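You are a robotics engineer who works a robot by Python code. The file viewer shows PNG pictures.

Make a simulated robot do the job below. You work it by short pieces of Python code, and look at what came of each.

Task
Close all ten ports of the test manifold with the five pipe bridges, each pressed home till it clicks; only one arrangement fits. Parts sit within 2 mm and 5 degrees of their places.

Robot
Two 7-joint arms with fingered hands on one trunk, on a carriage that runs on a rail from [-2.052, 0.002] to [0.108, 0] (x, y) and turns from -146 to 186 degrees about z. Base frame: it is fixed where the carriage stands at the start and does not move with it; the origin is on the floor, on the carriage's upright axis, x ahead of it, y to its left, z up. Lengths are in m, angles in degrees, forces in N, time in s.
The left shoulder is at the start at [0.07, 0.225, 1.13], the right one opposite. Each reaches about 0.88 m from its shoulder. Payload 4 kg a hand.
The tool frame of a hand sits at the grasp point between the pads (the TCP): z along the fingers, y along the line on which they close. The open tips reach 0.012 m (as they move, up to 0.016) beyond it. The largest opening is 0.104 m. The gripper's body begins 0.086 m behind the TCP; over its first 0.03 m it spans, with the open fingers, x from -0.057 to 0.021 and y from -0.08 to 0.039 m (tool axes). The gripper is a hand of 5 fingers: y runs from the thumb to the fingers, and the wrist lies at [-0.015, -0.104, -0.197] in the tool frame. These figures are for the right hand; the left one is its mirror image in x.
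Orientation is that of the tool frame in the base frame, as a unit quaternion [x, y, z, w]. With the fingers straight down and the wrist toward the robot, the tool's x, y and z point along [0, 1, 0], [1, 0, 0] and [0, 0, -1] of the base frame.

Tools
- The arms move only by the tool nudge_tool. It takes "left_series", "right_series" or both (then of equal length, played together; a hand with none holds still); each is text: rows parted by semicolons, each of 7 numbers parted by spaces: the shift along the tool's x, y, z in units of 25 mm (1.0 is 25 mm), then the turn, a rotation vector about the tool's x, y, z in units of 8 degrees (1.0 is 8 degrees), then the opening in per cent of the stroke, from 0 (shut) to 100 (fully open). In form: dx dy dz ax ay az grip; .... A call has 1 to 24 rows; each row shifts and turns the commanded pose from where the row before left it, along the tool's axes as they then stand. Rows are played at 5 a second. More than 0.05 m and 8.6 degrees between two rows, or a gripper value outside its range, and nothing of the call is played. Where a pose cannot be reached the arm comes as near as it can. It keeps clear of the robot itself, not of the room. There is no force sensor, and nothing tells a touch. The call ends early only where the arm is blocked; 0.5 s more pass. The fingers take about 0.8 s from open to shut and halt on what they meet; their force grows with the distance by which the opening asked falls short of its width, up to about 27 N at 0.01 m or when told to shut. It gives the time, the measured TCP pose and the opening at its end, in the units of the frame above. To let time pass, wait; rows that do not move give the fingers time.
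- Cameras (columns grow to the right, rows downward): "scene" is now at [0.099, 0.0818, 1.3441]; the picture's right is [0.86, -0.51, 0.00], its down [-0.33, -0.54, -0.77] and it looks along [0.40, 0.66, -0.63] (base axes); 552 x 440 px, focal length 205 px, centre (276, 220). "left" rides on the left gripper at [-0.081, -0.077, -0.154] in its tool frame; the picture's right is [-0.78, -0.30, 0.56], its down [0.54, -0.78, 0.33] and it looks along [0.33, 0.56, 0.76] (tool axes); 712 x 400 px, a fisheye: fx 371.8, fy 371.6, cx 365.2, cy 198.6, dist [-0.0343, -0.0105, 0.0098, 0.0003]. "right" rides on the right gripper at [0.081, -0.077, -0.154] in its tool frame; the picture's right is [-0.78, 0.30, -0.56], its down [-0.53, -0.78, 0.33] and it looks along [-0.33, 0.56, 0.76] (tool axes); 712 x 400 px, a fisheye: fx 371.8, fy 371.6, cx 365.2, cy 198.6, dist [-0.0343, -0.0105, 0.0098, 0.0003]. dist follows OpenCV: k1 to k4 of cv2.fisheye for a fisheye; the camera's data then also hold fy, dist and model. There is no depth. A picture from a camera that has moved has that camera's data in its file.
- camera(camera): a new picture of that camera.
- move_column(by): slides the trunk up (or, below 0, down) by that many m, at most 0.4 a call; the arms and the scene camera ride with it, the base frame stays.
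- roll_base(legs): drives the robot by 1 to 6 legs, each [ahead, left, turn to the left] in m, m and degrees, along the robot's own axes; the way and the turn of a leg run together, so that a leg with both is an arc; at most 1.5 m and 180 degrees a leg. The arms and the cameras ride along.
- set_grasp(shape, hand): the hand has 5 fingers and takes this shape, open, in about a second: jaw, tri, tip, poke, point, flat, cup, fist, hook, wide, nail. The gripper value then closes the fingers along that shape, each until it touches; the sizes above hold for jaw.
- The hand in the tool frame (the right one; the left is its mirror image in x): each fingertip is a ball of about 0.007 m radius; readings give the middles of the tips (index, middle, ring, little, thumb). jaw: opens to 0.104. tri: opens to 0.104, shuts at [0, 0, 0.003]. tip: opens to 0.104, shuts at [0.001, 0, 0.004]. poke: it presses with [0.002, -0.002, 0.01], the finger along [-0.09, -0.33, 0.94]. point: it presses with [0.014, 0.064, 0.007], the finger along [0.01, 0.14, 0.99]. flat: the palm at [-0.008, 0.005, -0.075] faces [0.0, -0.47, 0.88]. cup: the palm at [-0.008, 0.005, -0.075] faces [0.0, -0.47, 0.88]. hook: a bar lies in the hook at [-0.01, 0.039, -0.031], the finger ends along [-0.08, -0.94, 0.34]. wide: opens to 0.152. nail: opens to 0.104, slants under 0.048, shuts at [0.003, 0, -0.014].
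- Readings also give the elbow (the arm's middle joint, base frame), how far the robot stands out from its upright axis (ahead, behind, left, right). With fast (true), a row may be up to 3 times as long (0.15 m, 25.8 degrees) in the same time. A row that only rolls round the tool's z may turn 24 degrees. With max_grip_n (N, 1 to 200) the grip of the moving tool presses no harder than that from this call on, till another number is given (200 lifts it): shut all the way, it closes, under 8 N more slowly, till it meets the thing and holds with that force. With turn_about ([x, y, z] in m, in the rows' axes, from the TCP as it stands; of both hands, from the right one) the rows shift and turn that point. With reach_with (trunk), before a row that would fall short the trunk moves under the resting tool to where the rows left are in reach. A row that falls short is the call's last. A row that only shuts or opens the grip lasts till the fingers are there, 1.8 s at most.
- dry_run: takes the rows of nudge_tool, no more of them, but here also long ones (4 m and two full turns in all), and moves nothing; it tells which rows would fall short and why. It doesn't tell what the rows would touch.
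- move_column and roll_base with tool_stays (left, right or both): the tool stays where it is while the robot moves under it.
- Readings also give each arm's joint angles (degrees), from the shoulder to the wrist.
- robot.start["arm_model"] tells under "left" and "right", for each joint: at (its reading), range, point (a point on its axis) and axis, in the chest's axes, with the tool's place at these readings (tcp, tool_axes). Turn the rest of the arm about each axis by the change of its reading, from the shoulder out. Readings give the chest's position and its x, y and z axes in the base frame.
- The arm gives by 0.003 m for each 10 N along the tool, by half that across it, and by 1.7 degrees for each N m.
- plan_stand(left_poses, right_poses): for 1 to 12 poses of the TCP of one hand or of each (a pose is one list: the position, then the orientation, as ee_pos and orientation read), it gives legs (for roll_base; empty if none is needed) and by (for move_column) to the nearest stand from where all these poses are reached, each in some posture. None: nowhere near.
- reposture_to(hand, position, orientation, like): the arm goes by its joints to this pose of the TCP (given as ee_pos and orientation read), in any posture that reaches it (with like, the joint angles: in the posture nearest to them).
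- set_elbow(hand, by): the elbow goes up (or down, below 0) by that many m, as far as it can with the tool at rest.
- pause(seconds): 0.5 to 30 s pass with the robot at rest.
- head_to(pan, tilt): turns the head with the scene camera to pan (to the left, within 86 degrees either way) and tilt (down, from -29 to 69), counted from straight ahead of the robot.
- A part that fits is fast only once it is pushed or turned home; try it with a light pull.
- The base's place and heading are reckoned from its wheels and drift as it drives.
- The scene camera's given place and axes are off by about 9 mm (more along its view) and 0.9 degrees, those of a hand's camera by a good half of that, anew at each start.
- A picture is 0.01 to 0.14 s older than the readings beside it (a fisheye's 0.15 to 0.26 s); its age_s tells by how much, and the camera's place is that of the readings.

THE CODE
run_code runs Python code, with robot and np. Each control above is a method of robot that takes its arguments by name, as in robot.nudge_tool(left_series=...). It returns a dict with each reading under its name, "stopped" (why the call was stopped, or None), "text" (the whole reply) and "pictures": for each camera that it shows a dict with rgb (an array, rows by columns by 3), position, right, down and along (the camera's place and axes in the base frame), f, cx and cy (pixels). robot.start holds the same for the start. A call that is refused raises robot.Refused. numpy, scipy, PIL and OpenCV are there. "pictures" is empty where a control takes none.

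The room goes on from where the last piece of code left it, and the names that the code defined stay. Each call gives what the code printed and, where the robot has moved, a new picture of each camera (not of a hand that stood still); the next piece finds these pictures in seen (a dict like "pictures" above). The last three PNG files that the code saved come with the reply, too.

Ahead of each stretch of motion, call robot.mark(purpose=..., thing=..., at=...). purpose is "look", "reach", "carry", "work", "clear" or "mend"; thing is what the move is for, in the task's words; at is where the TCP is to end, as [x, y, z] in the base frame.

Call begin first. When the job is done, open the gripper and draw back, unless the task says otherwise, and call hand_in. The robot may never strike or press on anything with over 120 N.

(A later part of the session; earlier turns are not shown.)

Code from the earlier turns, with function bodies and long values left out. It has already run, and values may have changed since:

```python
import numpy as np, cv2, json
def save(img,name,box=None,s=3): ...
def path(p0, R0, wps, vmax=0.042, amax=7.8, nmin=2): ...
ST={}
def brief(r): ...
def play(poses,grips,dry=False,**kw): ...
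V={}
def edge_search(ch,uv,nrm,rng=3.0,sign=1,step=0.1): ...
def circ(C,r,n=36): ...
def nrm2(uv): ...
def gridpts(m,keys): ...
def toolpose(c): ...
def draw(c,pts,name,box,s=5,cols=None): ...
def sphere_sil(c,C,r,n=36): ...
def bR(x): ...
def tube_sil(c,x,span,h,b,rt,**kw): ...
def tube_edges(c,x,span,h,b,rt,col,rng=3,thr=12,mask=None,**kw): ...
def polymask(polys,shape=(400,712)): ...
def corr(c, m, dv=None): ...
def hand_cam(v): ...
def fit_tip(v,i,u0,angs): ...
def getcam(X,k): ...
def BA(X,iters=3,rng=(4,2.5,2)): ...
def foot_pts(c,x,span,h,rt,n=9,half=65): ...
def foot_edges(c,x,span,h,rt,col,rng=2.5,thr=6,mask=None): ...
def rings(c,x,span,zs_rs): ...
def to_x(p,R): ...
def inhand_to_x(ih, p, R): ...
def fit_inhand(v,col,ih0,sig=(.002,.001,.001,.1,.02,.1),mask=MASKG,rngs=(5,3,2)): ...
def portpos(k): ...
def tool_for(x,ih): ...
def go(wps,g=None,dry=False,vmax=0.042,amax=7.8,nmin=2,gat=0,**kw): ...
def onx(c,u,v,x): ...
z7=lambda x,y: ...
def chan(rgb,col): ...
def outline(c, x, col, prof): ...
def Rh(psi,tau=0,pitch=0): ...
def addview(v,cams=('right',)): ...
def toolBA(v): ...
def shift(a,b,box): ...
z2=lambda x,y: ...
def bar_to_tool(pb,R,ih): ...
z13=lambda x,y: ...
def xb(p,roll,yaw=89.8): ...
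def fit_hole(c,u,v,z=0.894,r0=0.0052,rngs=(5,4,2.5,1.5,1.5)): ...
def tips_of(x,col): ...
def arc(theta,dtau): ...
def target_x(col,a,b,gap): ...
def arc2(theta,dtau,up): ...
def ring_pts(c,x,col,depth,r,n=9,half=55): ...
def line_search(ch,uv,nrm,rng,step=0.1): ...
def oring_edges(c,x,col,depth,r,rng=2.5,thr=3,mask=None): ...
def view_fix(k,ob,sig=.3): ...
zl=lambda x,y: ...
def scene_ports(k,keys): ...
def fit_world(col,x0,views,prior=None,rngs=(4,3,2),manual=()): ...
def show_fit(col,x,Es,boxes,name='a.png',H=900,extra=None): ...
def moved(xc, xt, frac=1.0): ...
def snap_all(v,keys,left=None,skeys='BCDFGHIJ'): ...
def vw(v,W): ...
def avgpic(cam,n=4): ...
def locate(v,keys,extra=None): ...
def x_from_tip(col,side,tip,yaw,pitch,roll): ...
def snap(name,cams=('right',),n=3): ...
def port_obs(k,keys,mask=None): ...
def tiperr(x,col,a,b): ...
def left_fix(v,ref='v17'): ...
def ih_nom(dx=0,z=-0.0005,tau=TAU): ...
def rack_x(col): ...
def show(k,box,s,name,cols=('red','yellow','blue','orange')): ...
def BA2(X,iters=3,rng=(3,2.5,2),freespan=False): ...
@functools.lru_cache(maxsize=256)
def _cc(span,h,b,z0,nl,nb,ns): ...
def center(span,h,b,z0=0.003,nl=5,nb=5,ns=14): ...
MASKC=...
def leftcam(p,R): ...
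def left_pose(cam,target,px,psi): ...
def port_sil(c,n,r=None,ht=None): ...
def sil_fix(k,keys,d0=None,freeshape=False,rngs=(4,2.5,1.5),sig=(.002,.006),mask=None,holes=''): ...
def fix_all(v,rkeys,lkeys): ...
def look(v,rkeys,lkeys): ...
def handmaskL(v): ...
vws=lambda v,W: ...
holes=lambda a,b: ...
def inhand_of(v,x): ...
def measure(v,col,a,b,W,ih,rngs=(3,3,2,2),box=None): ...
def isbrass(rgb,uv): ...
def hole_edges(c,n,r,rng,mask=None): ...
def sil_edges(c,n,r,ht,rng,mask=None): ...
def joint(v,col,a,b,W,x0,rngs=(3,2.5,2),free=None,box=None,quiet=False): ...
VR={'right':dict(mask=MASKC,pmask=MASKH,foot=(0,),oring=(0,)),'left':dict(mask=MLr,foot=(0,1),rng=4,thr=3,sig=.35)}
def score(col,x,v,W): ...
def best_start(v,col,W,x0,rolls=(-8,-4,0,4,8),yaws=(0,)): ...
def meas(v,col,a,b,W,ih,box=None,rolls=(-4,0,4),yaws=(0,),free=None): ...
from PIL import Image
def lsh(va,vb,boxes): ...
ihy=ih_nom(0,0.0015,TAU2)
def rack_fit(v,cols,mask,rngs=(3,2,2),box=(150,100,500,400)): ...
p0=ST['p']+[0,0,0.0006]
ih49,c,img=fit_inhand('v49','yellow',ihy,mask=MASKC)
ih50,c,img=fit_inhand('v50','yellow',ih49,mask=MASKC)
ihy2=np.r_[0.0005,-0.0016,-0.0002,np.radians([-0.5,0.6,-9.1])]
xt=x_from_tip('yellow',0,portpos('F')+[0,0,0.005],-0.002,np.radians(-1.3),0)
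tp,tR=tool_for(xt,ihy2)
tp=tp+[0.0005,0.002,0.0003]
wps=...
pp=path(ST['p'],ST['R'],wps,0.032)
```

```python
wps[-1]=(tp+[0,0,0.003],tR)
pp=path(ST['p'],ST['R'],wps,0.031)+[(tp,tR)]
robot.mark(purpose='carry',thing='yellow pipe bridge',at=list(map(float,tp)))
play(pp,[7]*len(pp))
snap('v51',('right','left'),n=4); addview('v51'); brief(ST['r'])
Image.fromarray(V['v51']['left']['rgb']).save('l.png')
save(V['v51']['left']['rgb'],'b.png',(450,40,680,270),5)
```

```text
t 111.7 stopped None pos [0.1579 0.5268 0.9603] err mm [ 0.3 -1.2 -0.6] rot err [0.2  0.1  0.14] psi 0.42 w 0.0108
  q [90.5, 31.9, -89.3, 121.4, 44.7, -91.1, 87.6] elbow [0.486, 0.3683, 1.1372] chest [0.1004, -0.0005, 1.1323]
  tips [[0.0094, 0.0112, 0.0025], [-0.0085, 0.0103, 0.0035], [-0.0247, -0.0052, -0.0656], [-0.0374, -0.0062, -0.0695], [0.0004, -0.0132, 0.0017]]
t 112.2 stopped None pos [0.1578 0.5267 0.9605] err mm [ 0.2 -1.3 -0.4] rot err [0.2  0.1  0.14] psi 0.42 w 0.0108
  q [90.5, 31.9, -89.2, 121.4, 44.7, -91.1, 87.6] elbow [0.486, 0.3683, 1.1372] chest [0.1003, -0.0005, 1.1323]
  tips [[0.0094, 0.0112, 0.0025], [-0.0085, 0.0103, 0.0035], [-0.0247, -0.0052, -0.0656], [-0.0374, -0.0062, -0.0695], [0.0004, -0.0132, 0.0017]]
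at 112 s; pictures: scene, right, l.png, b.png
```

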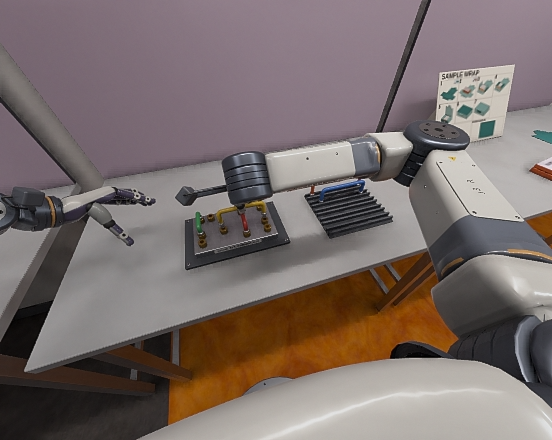

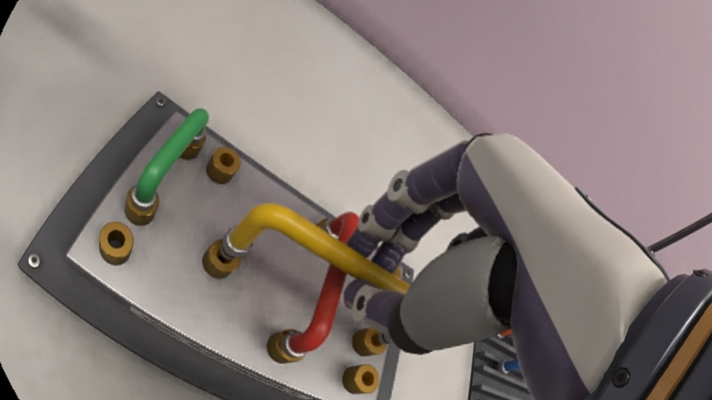

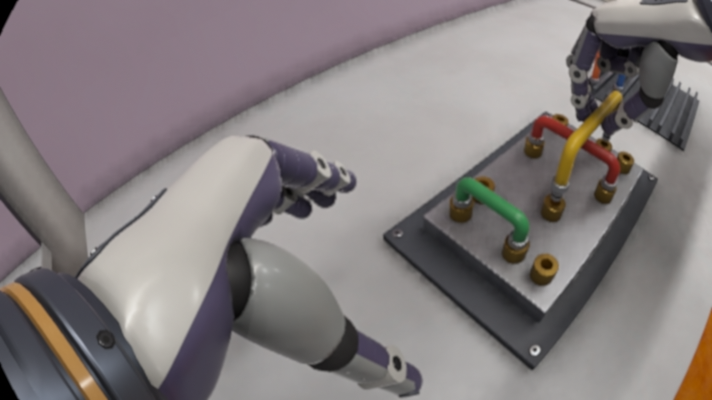

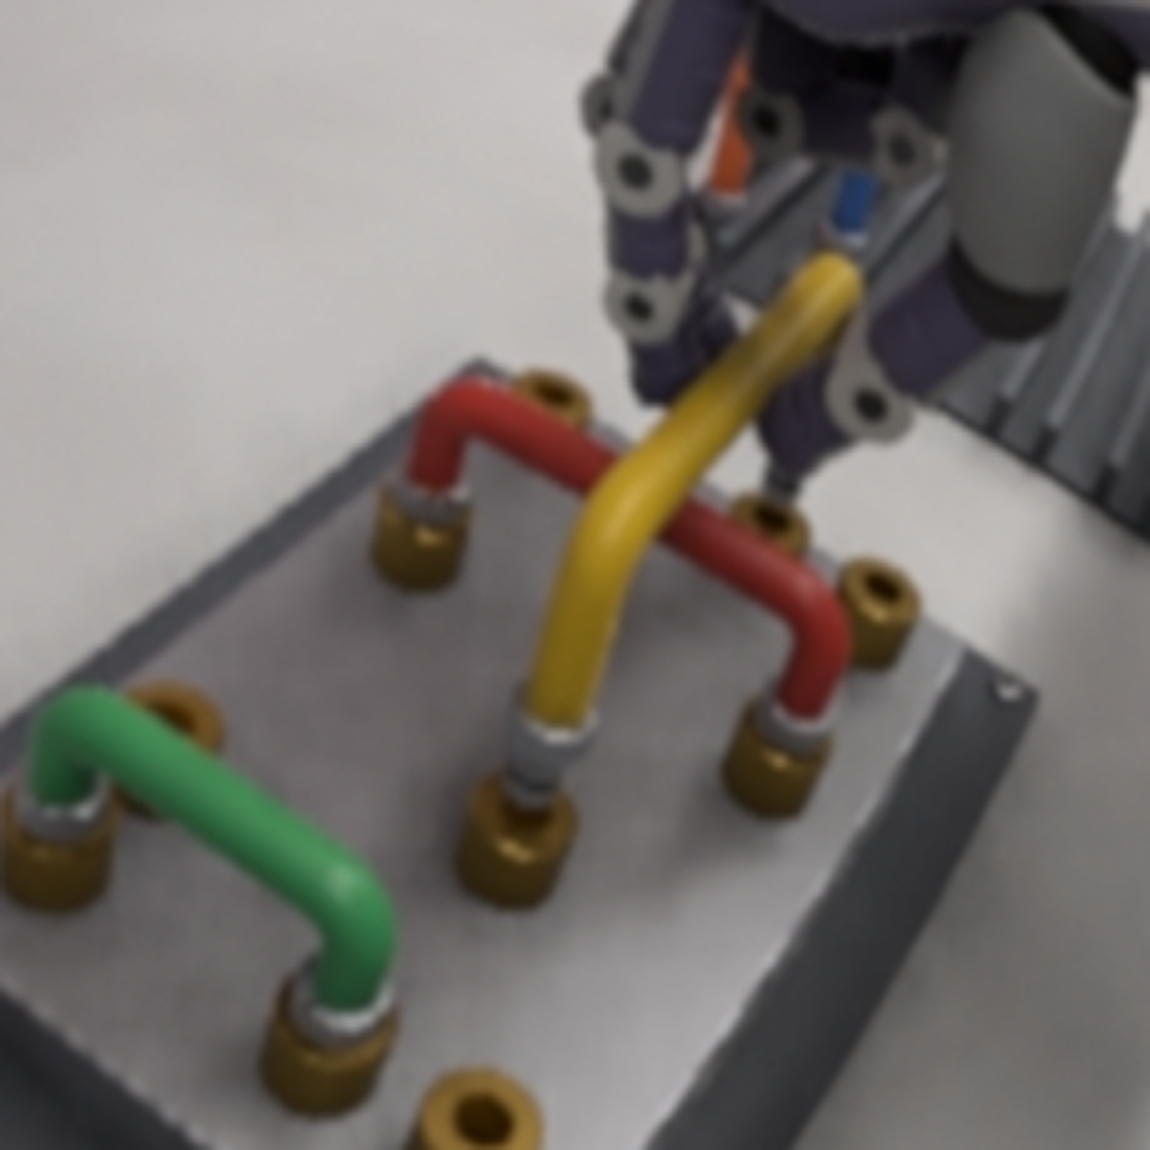

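```python
def polymask(polys,off=(0,0),s=1):
    m=np.zeros((400,712),np.uint8)
    for p in polys: cv2.fillPoly(m,[np.round(np.array(p)/s+off).astype(np.int32)],1)
    return m>0
for j in robot.start['arm_model']['right']['joints'] if 'joints' in robot.start['arm_model']['right'] else []: print(j['range'])
ML=polymask([[(765,425),(868,310),(900,330),(900,440),(810,500),(760,490)]],(450,40),5)
VY={'right':dict(VR['right']),'left':dict(VR['left'],mask=ML,foot=(0,),oring=(0,))}
fix_all('v51','HBJG','CFHIJ')
BXy=((180,180,430,400),(520,80,650,230))
x51,i51=meas('v51','yellow','F','G',VY,ihy2,box=BXy,rolls=(-2,0,2))
```

```text
ports ['H', 'B', 'J'] dv [-0.8  0.3 -0.2 -2.9 -2.   0.2] res px [-0.07 -0.02  0.05  0.06  0.01 -0.05]
('v51', 'left') dv [ 1.02  0.53 -2.14 -1.1  -1.92 -3.3   9.33 14.89] rms px 0.28 n [15, 19, 24, 17, 16]
scores [141, 140, 140]
v51 x [0.1569 0.5254 0.9598] [-0.18 -0.94 -0.28] h 37.3 b 10.9 nui [ 5.62  0.23  5.25  9.99 15.29  5.35  0.31  4.76  9.45 15.03]
   rms {'r.tube': (55, 0.33), 'r.foot': (9, 0.31), 'r.oring': (9, 0.19), 'r.hole': (80, 0.21), 'r.sil': (97, 0.44), 'l.tube': (73, 0.32), 'l.foot': (9, 0.19), 'l.oring': (9, 0.22), 'l.hole': (65, 0.26), 'l.sil': (115, 0.41)} tip sd [0.13 0.13 0.24 0.13 0.26 0.35]
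tip error mm F [-0.08  0.79  5.12] G [-0.1   0.69  7.09]
   in hand [ 0.3  -1.21  0.11] [-0.77  0.8  -9.3 ] dvR [-0.6  0.3 -0.1 -4.5  0.1  0.9]
at 112 s; pictures: a.png, b.png
```

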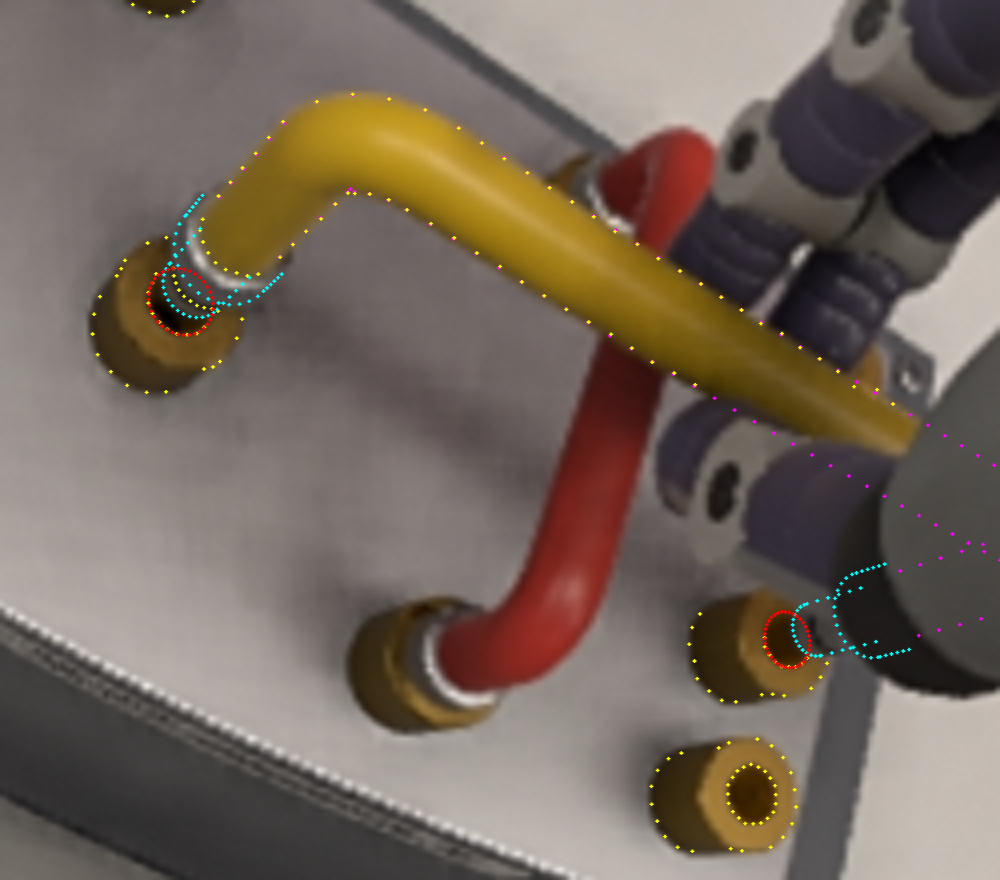

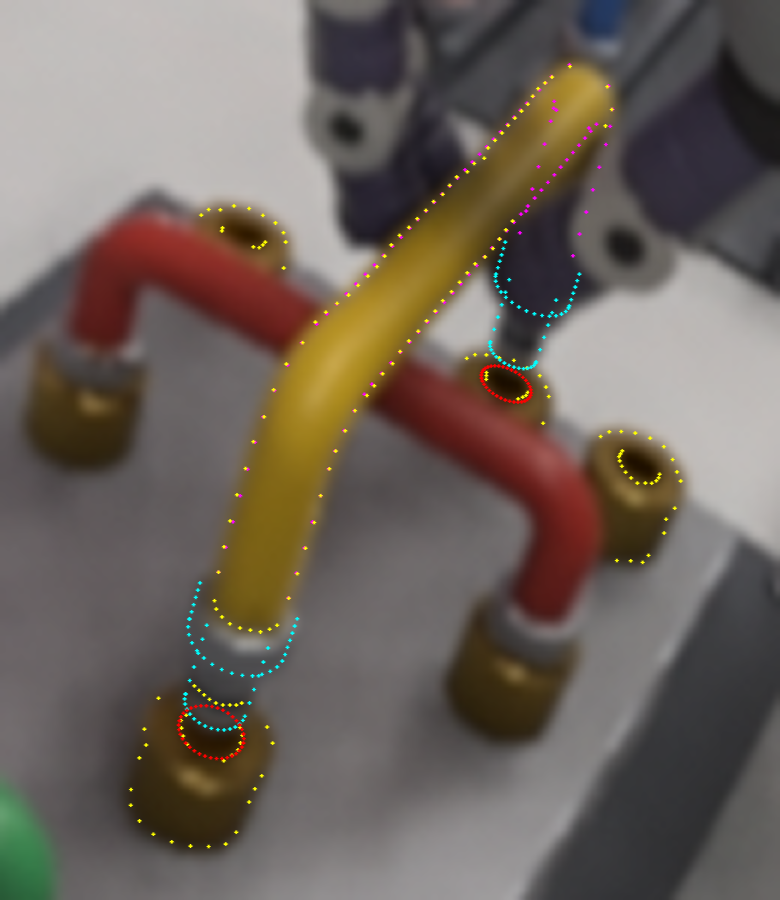

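```python
xt=x_from_tip('yellow',0,portpos('F')+[0,0,0.0008],-0.002,x51[4],x51[5])
tp,tR=moved(x51,xt); print((tp-ST['p'])*1000)
robot.mark(purpose='carry',thing='yellow pipe bridge',at=list(map(float,tp)))
go([(tp,ST['R'])],vmax=0.003)
look('v52','HBJG','CFHIJ')
x52,i52=joint('v52','yellow','F','G',VY,inhand_to_x(i51,*toolBA('v52')),rngs=(3,2.5,2),box=BXy)
```

```text
[ 0.0793 -0.7308 -4.3202]
t 113.0 stopped None pos [0.1587 0.526  0.957 ] err mm [ 1.1 -1.3  0.4] rot err [0.08 0.1  0.14] psi 0.42 w 0.0108
  q [90.0, 32.1, -89.5, 121.7, 44.1, -91.0, 87.9] elbow [0.4932, 0.3682, 1.1348] chest [0.1002, -0.0005, 1.1323]
  tips [[0.0094, 0.0112, 0.0025], [-0.0085, 0.0103, 0.0035], [-0.0247, -0.0052, -0.0656], [-0.0374, -0.0062, -0.0695], [0.0004, -0.0132, 0.0017]]
ports ['H', 'B', 'J'] dv [-0.3 -0.6 -0.1 -1.5 -0.8 -0.2] res px [-0.05 -0.    0.05  0.04 -0.   -0.03]
('v52', 'left') dv [ 1.15  0.64 -2.17 -1.84 -1.95 -3.22  9.33 14.89] rms px 0.27 n [16, 18, 24, 16, 16]
t 113.5 stopped None pos [0.1587 0.526  0.9569] err mm [ 1.1 -1.3  0.3] rot err [0.08 0.1  0.14] psi 0.42 w 0.0108
  q [90.0, 32.0, -89.5, 121.7, 44.1, -91.0, 87.9] elbow [0.4882, 0.3693, 1.1327] chest [0.1002, -0.0005, 1.1323]
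  tips [[0.0094, 0.0112, 0.0025], [-0.0085, 0.0103, 0.0035], [-0.0247, -0.0052, -0.0656], [-0.0374, -0.0062, -0.0695], [0.0004, -0.0132, 0.0017]]
v52 x [0.1578 0.5241 0.9559] [-0.23 -0.83 -0.24] h 37.5 b 10.9 nui [ 5.62  0.24  5.22  9.99 15.11  5.39  0.27  4.8   9.54 15.05]
   rms {'r.tube': (55, 0.34), 'r.foot': (9, 0.32), 'r.oring': (9, 0.23), 'r.hole': (65, 0.15), 'r.sil': (97, 0.5), 'l.tube': (68, 0.32), 'l.foot': (9, 0.17), 'l.oring': (9, 0.24), 'l.hole': (58, 0.31), 'l.sil': (112, 0.38)} tip sd [0.14 0.13 0.24 0.14 0.26 0.35]
tip error mm F [ 0.74 -0.36  1.2 ] G [ 0.73 -0.58  2.94]
   in hand [ 0.27 -1.3   0.25] [-0.83  0.89 -9.3 ] dvR [-0.3 -0.6 -0.  -2.2 -0.  -0.1]
at 114 s; pictures: scene, right, a.png, b.png
```

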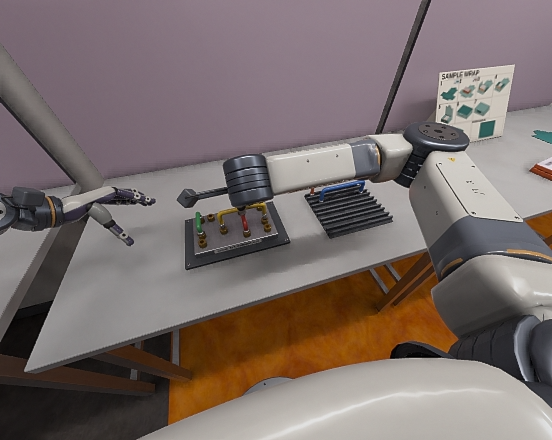

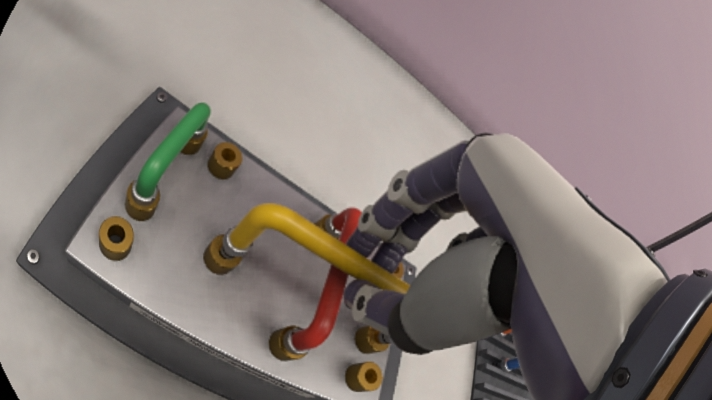

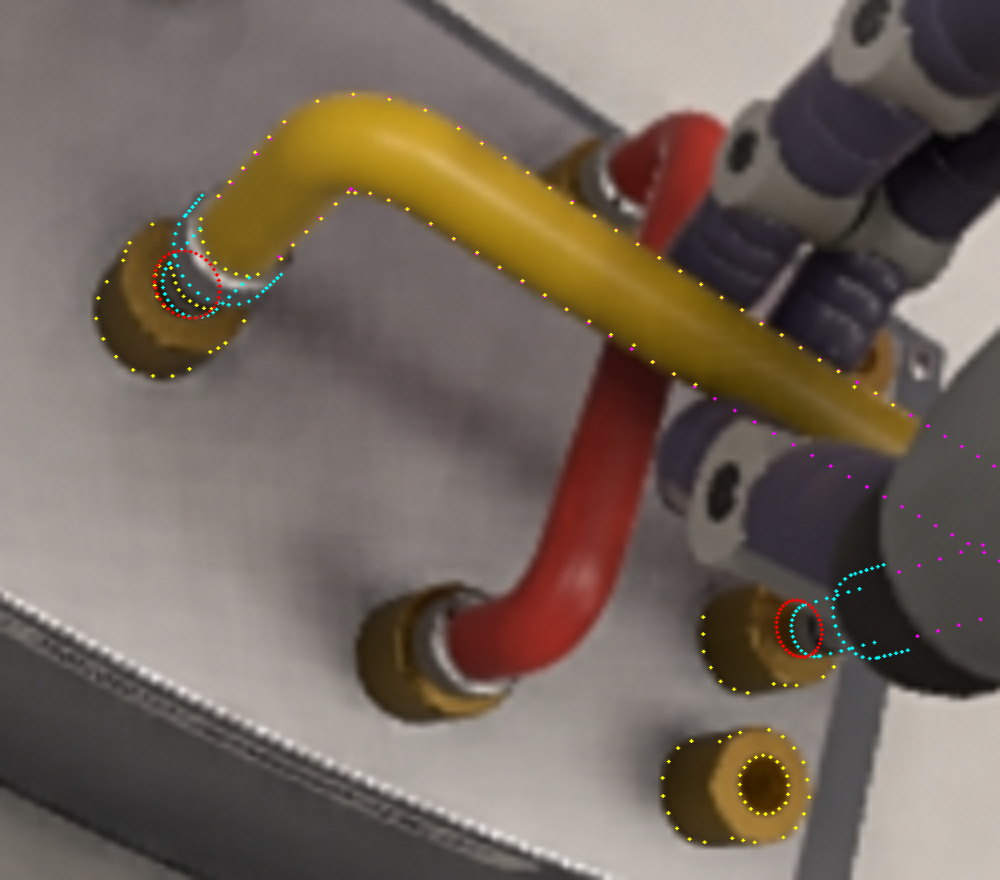

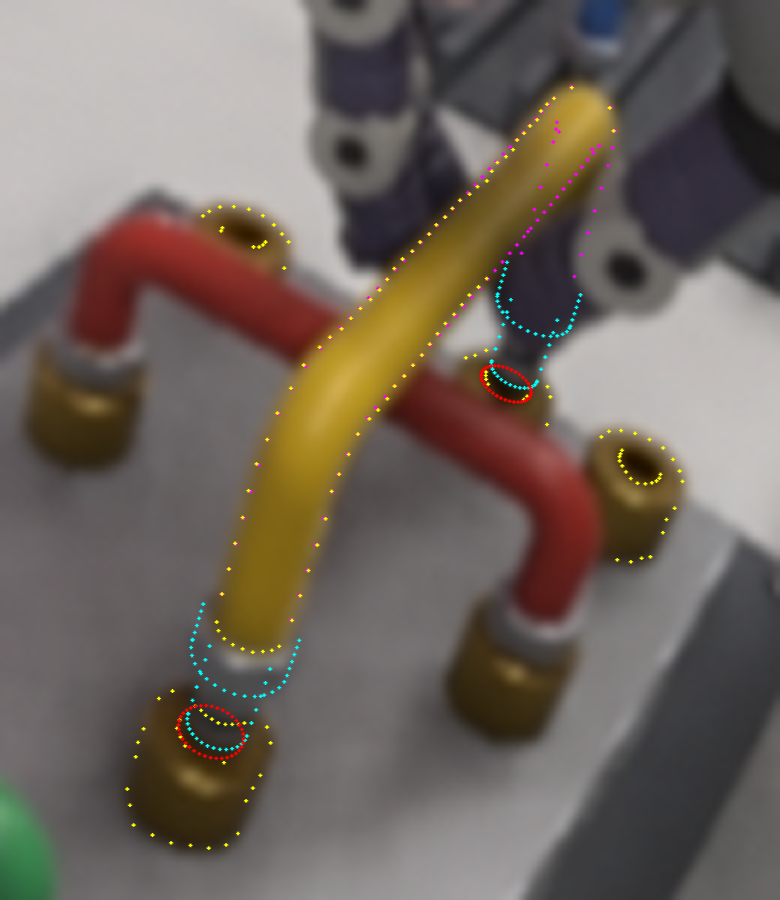

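```python
p1=ST['p']+[-0.0006,0.00035,-0.0005]; p2=p1+[0,0,-0.0055]
robot.mark(purpose='carry',thing='yellow pipe bridge',at=list(map(float,p2)))
play([(p1,ST['R']),(p1+[0,0,-0.0012],ST['R']),(p1+[0,0,-0.0033],ST['R']),(p2,ST['R'])],[7]*4)
look('v53','HBJG','CFHIJ')
VYn={'right':dict(VY['right'],oring=()),'left':dict(VY['left'],oring=())}
x53,i53=joint('v53','yellow','F','G',VYn,inhand_to_x(i52,*toolBA('v53')),rngs=(4,3,2),box=BXy)
```

```text
t 114.6 stopped None pos [0.1572 0.5279 0.9501] err mm [ 0.2  0.3 -0.5] rot err [0.08 0.1  0.14] psi 0.42 w 0.0109
  q [89.3, 31.9, -90.0, 121.3, 43.1, -90.6, 88.0] elbow [0.4878, 0.3714, 1.1291] chest [0.1002, -0.0004, 1.1323]
  tips [[0.0094, 0.0112, 0.0025], [-0.0085, 0.0103, 0.0035], [-0.0247, -0.0052, -0.0656], [-0.0374, -0.0062, -0.0695], [0.0002, -0.0124, 0.002]]
ports ['H', 'B', 'J'] dv [ 0.2  0.1  0.4 -0.4 -3.4 -0.5] res px [-0.1  -0.01  0.09  0.06  0.   -0.06]
('v53', 'left') dv [ 1.14  0.46 -1.85 -1.24 -1.42 -3.51  9.33 14.89] rms px 0.3 n [15, 18, 24, 16, 16]
t 115.1 stopped None pos [0.1573 0.5277 0.9502] err mm [ 0.3  0.1 -0.4] rot err [0.08 0.1  0.14] psi 0.42 w 0.0109
  q [89.3, 31.9, -90.0, 121.4, 43.1, -90.6, 88.0] elbow [0.4878, 0.3714, 1.1291] chest [0.1002, -0.0005, 1.1323]
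  tips [[0.0094, 0.0112, 0.0025], [-0.0085, 0.0103, 0.0035], [-0.0247, -0.0052, -0.0656], [-0.0374, -0.0062, -0.0695], [0.0002, -0.0124, 0.002]]
v53 x [0.1571 0.5256 0.9493] [ 0.04 -0.53 -0.75] h 37.8 b 10.9 nui [ 5.59  0.01  5.23 10.   14.94  5.43 -0.28  4.8   9.49 15.05]
   rms {'r.tube': (56, 0.44), 'r.foot': (9, 0.15), 'r.hole': (60, 0.21), 'r.sil': (94, 0.46), 'l.tube': (70, 0.33), 'l.foot': (9, 0.2), 'l.hole': (54, 0.22), 'l.sil': (110, 0.42)} tip sd [0.17 0.22 0.26 0.16 0.37 0.4 ]
tip error mm F [-0.27  0.33 -5.42] G [-0.27  0.67 -4.3 ]
   in hand [ 0.15 -1.28  0.71] [-0.59  1.41 -9.9 ] dvR [ 0.2  0.   0.5 -0.5 -2.9 -0.5]
at 115 s; pictures: scene, right, a.png, b.png
```

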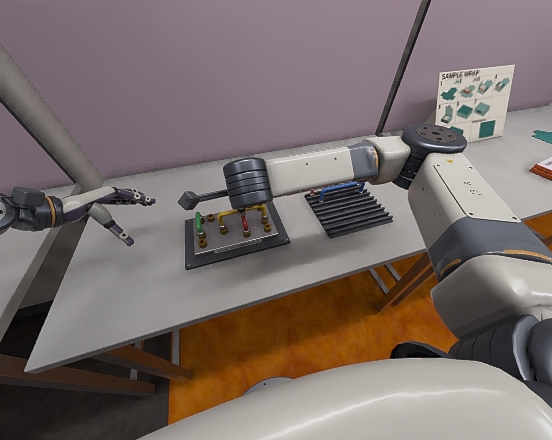

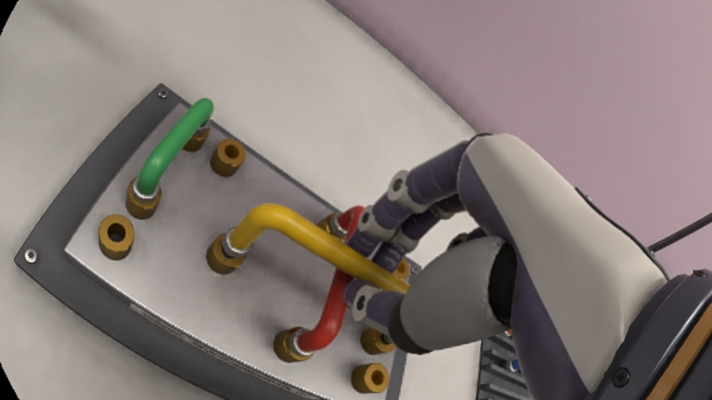

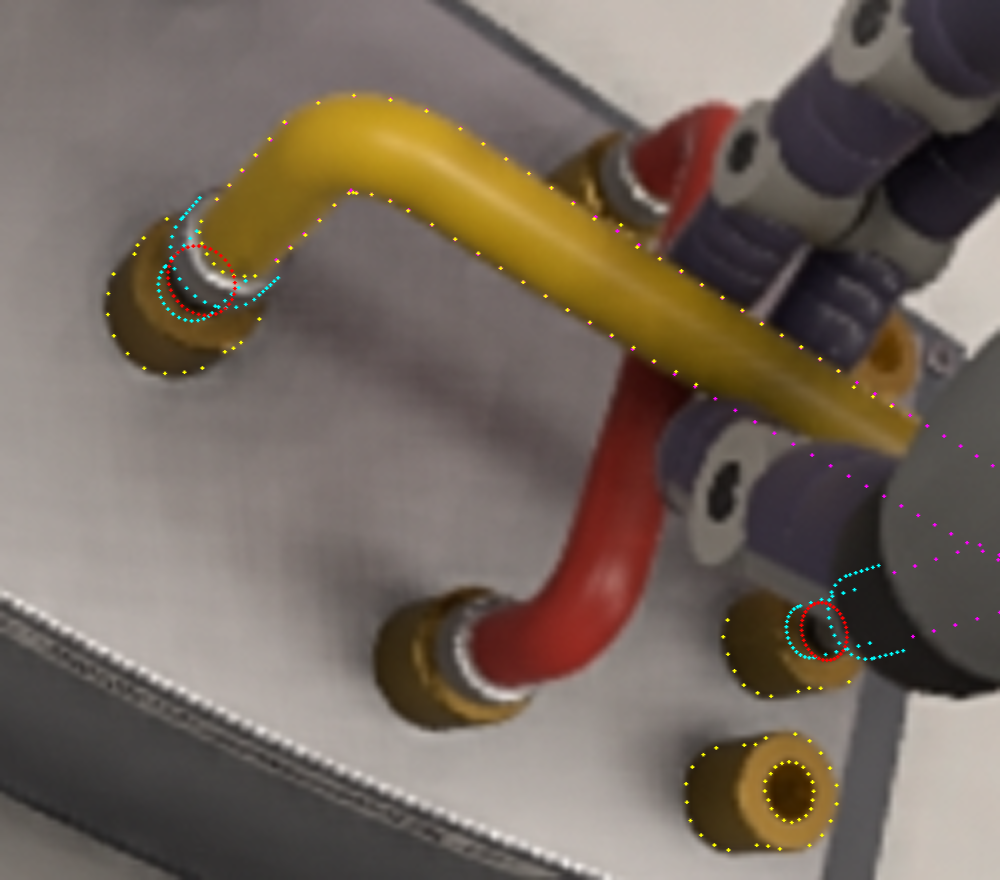

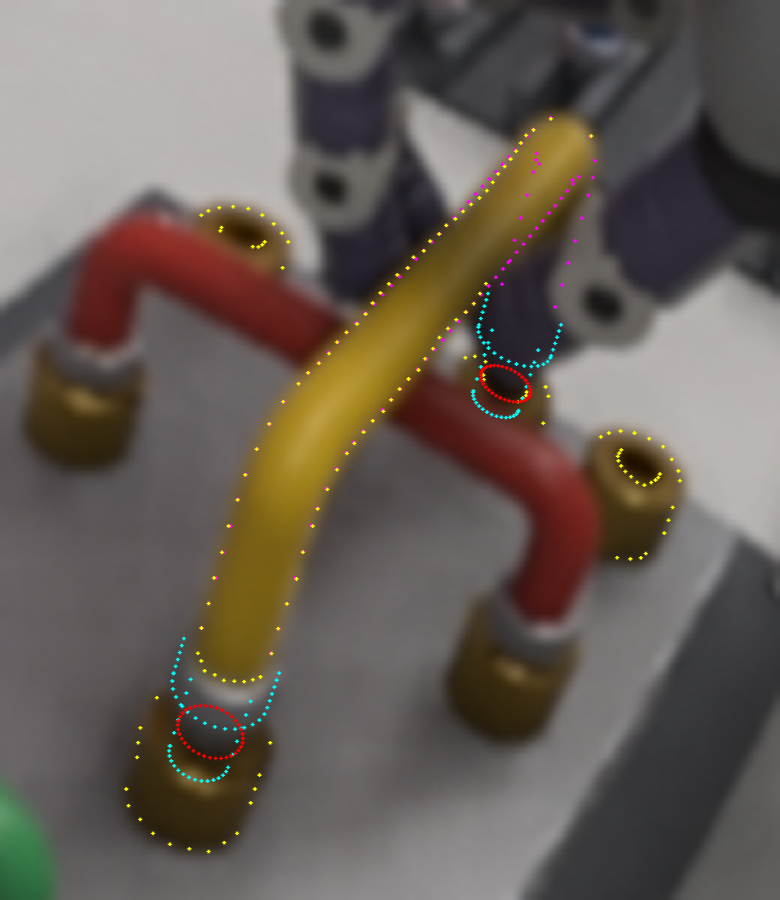

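```python
xt=target_x('yellow','F','G',-0.0126)
tp,tR=moved(x53,xt); print((tp-ST['p'])*1000)
pe=tp+[0,0,-0.0065]
robot.mark(purpose='work',thing='yellow pipe bridge',at=list(map(float,pe)))
go([(tp,tR)],vmax=0.004)
play([(tp,tR)],[0],max_grip_n=20)
go([(pe,tR)],vmax=0.003)
look('v54','HBJG','CFHIJ'); print((toolBA('v54')[0]-ST['p'])*1000)
x54,i54=joint('v54','yellow','F','G',VYn,target_x('yellow','F','G',-0.0135),rngs=(4,3,2),box=BXy)
```

```text
[ 0.8351 -1.2813 -7.7074]
t 116.0 stopped None pos [0.1577 0.5257 0.9453] err mm [-0.2 -0.6  2.4] rot err [ 0.03 -0.05 -0.12] psi -0.01 w 0.0097
  q [88.4, 32.1, -90.6, 122.1, 41.2, -90.8, 89.4] elbow [0.4881, 0.3682, 1.1228] chest [0.1002, -0.0006, 1.1323]
  tips [[0.0085, 0.0111, 0.0038], [-0.0079, 0.0098, 0.0042], [-0.0249, -0.0036, -0.0669], [-0.0369, -0.0061, -0.0712], [0.0002, -0.0124, 0.002]]
t 116.8 stopped None pos [0.1574 0.5251 0.9425] err mm [-0.5 -1.2 -0.4] rot err [ 0.03 -0.05 -0.12] psi -0.01 w 0.0085
  q [88.4, 32.0, -90.6, 122.1, 41.3, -90.8, 89.4] elbow [0.4881, 0.3682, 1.1228] chest [0.1002, -0.0007, 1.1323]
  tips [[0.0081, 0.0098, 0.0026], [-0.0071, 0.01, 0.003], [-0.0249, -0.0045, -0.0649], [-0.0379, -0.0061, -0.0695], [0.0003, -0.011, 0.0017]]
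t 117.7 stopped None pos [0.1572 0.5247 0.942 ] err mm [-0.7 -1.6  5.6] rot err [ 0.03  0.06 -0.11] psi -0.00 w 0.0086
  q [88.1, 32.1, -90.6, 122.0, 40.9, -90.6, 89.4] elbow [0.4864, 0.3692, 1.1271] chest [0.1011, -0.0019, 1.1337]
  tips [[0.0081, 0.0098, 0.0026], [-0.0071, 0.01, 0.003], [-0.0242, -0.0047, -0.066], [-0.0372, -0.0057, -0.0711], [0.0003, -0.011, 0.0017]]
ports ['H', 'B', 'J'] dv [ 0.4  0.1 -0.6 -1.6 -2.2 -1.4] res px [-0.01 -0.01  0.01  0.02 -0.   -0.01]
('v54', 'left') dv [ 1.18 -0.38 -1.66 -2.13 -1.99 -3.62  9.33 14.89] rms px 0.3 n [15, 15, 24, 16, 16]
t 118.2 stopped None pos [0.1575 0.5242 0.943 ] err mm [-0.4 -2.1  6.6] rot err [ 0.03  0.06 -0.11] psi -0.00 w 0.0086
  q [88.1, 32.0, -90.6, 122.1, 40.9, -90.7, 89.5] elbow [0.4864, 0.3692, 1.1271] chest [0.1011, -0.0019, 1.1335]
  tips [[0.0076, 0.0103, 0.0039], [-0.0071, 0.01, 0.003], [-0.0242, -0.0047, -0.066], [-0.0372, -0.0057, -0.0711], [0.0003, -0.011, 0.0017]]
[-0.2959 -2.1936  6.4391]
v54 x [0.1572 0.5234 0.9429] [-0.37 -0.67  0.03] h 37.6 b 11.0 nui [ 5.58 -0.01  5.21 10.   15.18  5.49 -0.36  4.79  9.49 14.94]
   rms {'r.tube': (55, 0.32), 'r.foot': (9, 0.09), 'r.hole': (60, 0.2), 'r.sil': (93, 0.48), 'l.tube': (69, 0.33), 'l.foot': (9, 0.15), 'l.hole': (47, 0.22), 'l.sil': (103, 0.43)} tip sd [0.19 0.22 0.26 0.18 0.4  0.54]
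tip error mm F [ -0.02  -0.68 -11.82] G [ -0.03  -1.19 -10.42]
   in hand [ 0.33 -0.65 -0.39] [-0.4   0.8  -9.86] dvR [ 0.4  0.1 -0.6 -1.  -3.  -2.1]
at 118 s; pictures: scene, right, a.png, b.png
```

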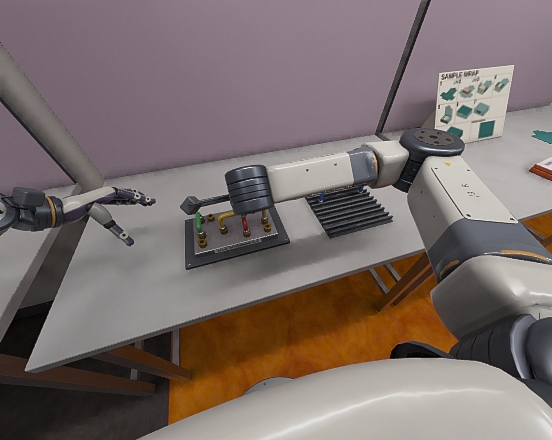

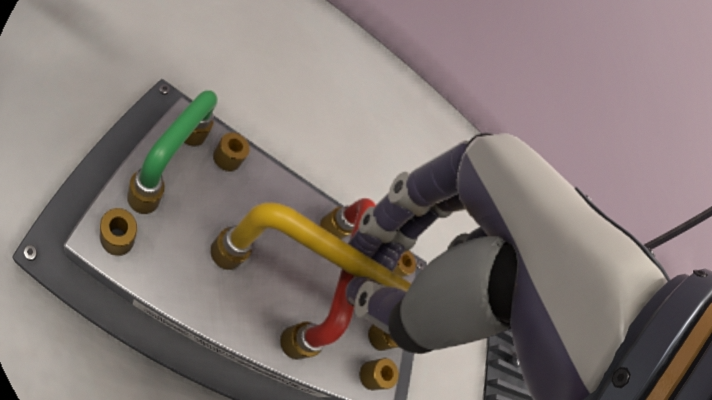

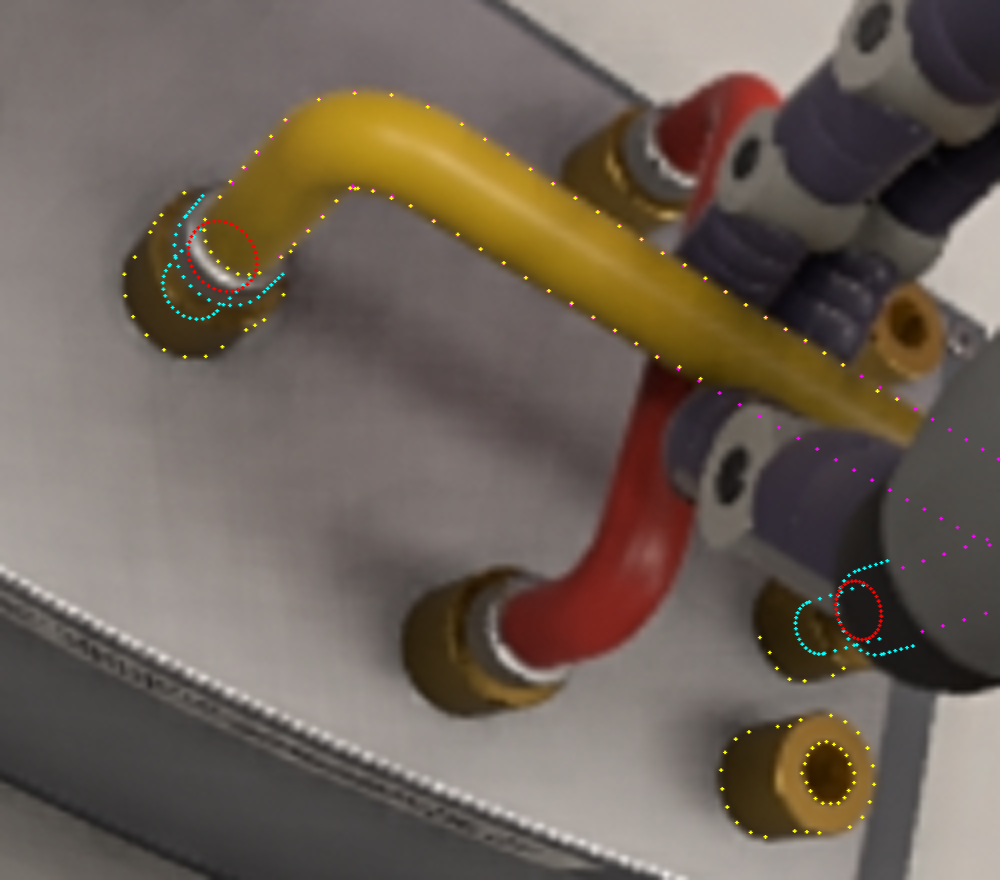

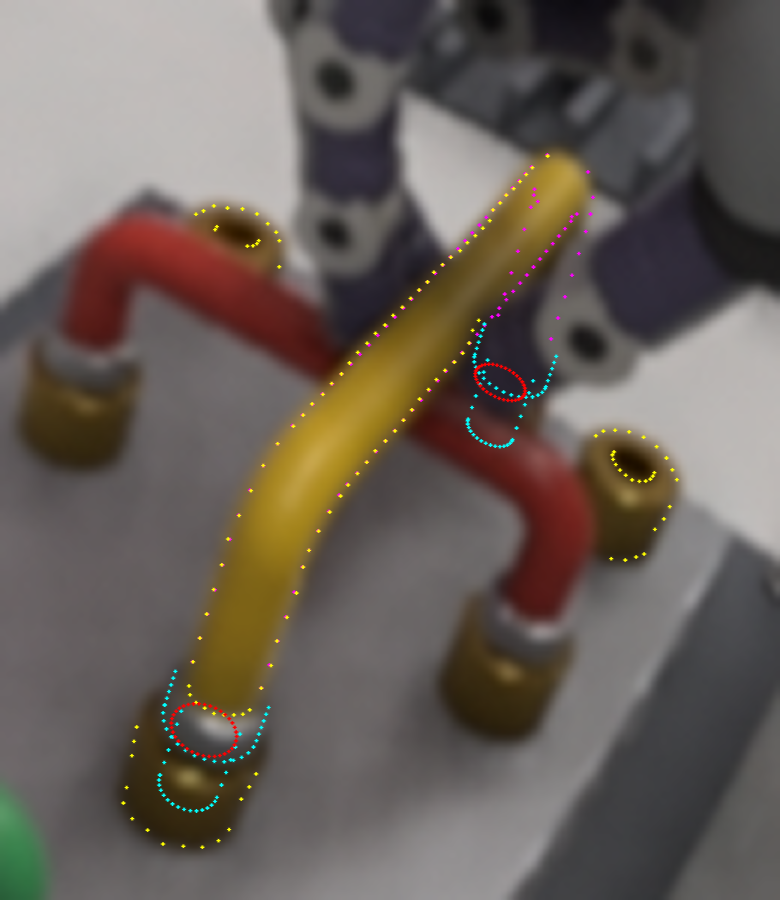

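```python
am=robot.start['arm_model']['right']; print(am.keys())
for k,v in am.items():
    if isinstance(v,list) and isinstance(v[0],dict): print([j['range'] for j in v])
    elif isinstance(v,dict) and 'range' in v: print(k,v['range'])
xt=target_x('yellow','F','G',-0.0122)
tp,tR=tool_for(xt,ih_nom(0,0.0042,-2)); tp=tp+[0.0003,0.0012,0.0003]; print(tp)
go([(tp,tR),(tp+[0,0,-0.008],tR)],dry=True)
save(V['v54']['left']['rgb'],'b.png',(570,110,640,170),14)
save(V['v54']['right']['rgb'],'a.png',(320,250,410,340),10)
```

```text
dict_keys(['at', 'range', 'point', 'axis', 'slides', 'tcp', 'tool_axes'])
[0.1582 0.5259 0.9465]
2 rows
every row is in reach
right fingertips at the last pose, as now bent (base frame): [[0.15, 0.535, 0.935], [0.165, 0.535, 0.936], [0.183, 0.517, 1.004], [0.195, 0.516, 1.009], [0.158, 0.514, 0.936]]
at 118 s; pictures: scene, b.png, a.png
```

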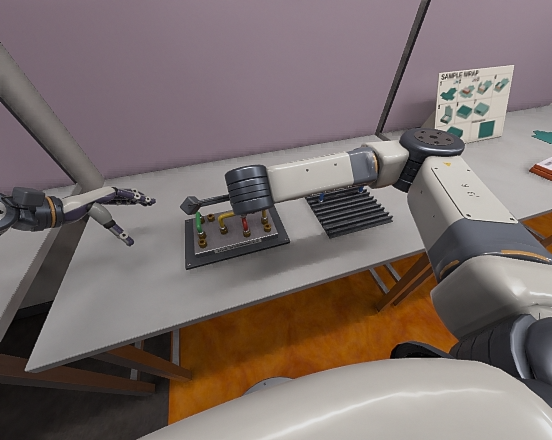

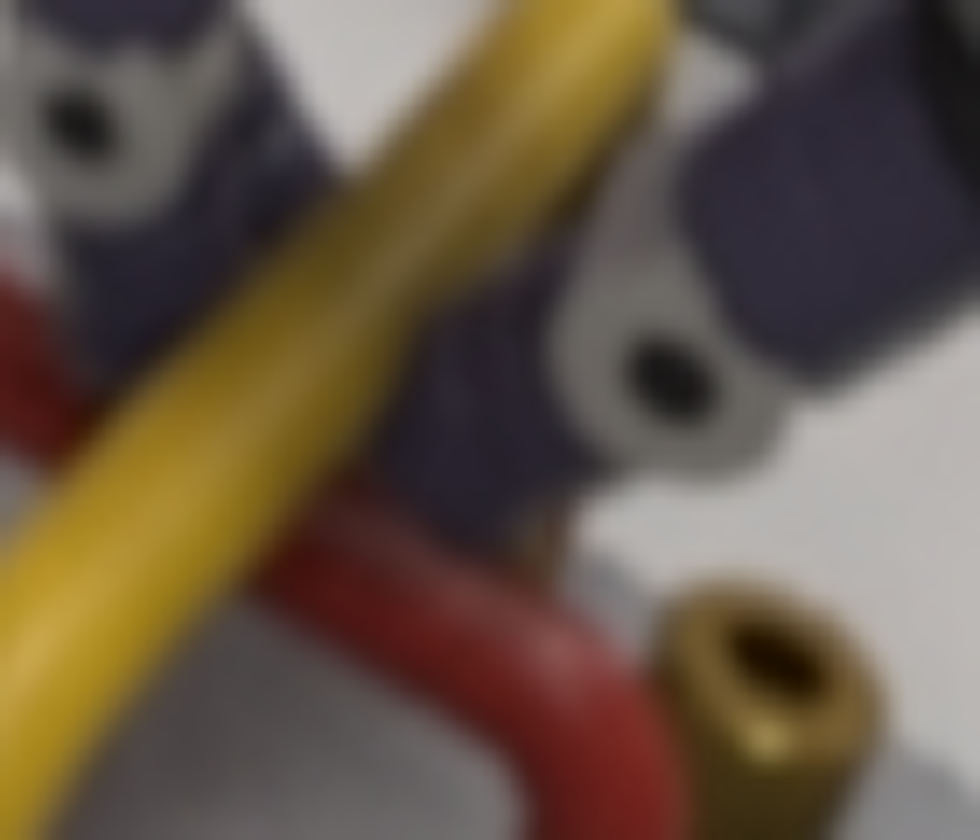

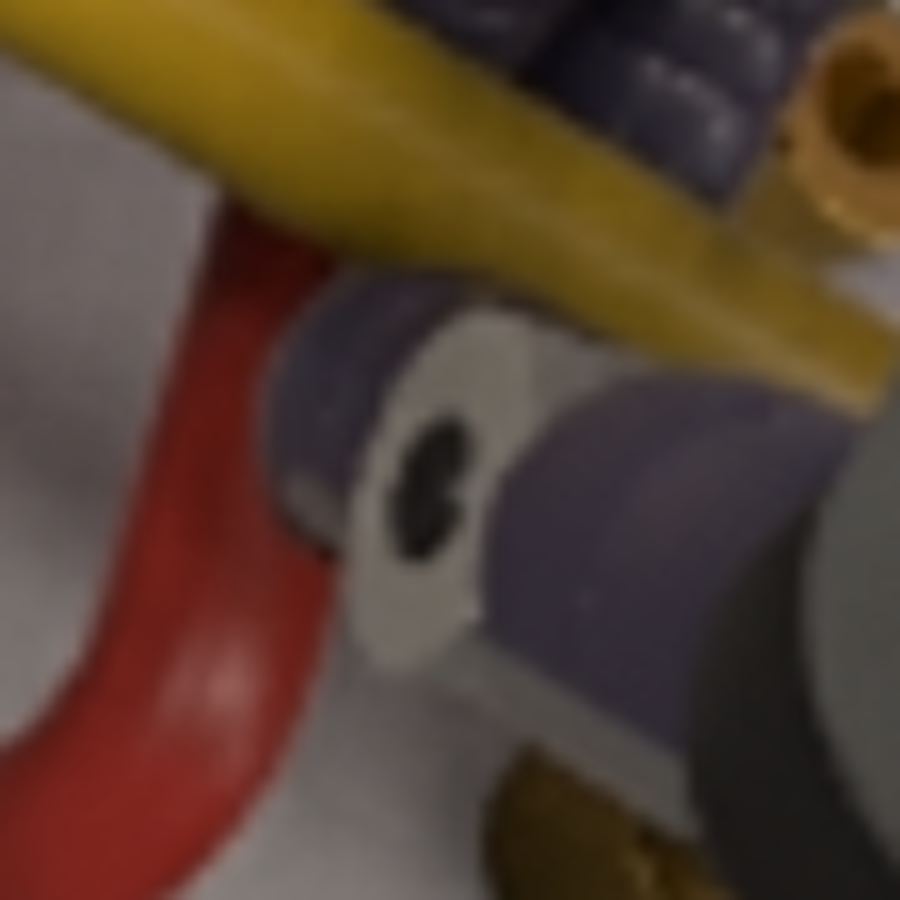

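```python
print(am['range'])
robot.mark(purpose='mend',thing='yellow pipe bridge',at=list(map(float,tp)))
pu=ST['p']+[0,0,0.0062]
ps=[(pu,ST['R']),(pu,ST['R'])]+path(pu,ST['R'],[(tp,tR)],0.003,4)
play(ps,[0]+[17]*(len(ps)-1))
look('v55','HBJG','CFHIJ'); print((toolBA('v55')[0]-ST['p'])*1000)
x55,i55=joint('v55','yellow','F','G',VYn,target_x('yellow','F','G',-0.012),rngs=(4,3,2),box=BXy)
```

```text
[[-66.0, 170.0], [-23.0, 147.0], [-147.0, 147.0], [2.0, 144.0], [-164.0, 164.0], [-115.0, 115.0], [-172.0, 172.0]]
t 119.9 stopped None pos [0.1588 0.5255 0.9466] err mm [ 0.6 -0.4  0.1] rot err [-0.05 -0.    0.24] psi 0.11 w 0.0186
  q [90.0, 32.5, -87.9, 117.7, 52.2, -88.5, 85.2] elbow [0.4889, 0.3687, 1.1285] chest [0.101, -0.0006, 1.1284]
  tips [[0.0086, 0.0156, 0.0042], [-0.0082, 0.015, 0.0035], [-0.0247, -0.006, -0.0608], [-0.0355, -0.0075, -0.066], [0.0004, -0.0178, 0.0018]]
ports ['H', 'B', 'J'] dv [ 0.4 -0.3  0.8 -1.3 -1.6 -0.4] res px [ 0.01 -0.   -0.01 -0.01  0.01  0.02]
('v55', 'left') dv [ 1.06  0.98 -2.15 -2.15 -2.13 -4.73  9.32 14.89] rms px 0.3 n [16, 15, 24, 16, 16]
t 120.4 stopped None pos [0.1587 0.5254 0.9465] err mm [ 0.5 -0.5  0. ] rot err [-0.05 -0.    0.24] psi 0.11 w 0.0189
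  q [90.0, 32.5, -87.9, 117.8, 52.1, -88.5, 85.2] elbow [0.4889, 0.3687, 1.1285] chest [0.101, -0.0006, 1.1284]
  tips [[0.009, 0.0145, 0.0042], [-0.0075, 0.0163, 0.0042], [-0.0251, -0.0056, -0.0574], [-0.0375, -0.0085, -0.0626], [0.0004, -0.0178, 0.0018]]
[ 0.3488 -0.9649  0.0675]
v55 x [0.1576 0.524  0.9419] [-0.28 -0.07  0.56] h 37.7 b 10.8 nui [ 5.6   0.02  5.21  9.99 15.08  5.4  -0.35  4.78  9.46 15.  ]
   rms {'r.tube': (56, 0.25), 'r.foot': (9, 0.23), 'r.hole': (60, 0.16), 'r.sil': (77, 0.44), 'l.tube': (68, 0.28), 'l.foot': (9, 0.16), 'l.hole': (49, 0.25), 'l.sil': (102, 0.43)} tip sd [0.21 0.2  0.34 0.21 0.39 0.69]
tip error mm F [ -0.23   0.36 -12.23] G [ -0.23   0.03 -12.09]
   in hand [ 0.73 -1.03  4.56] [-0.28  0.21 -1.49] dvR [ 0.2 -0.4  0.9  1.  -5.  -1.3]
at 120 s; pictures: scene, right, a.png, b.png
```

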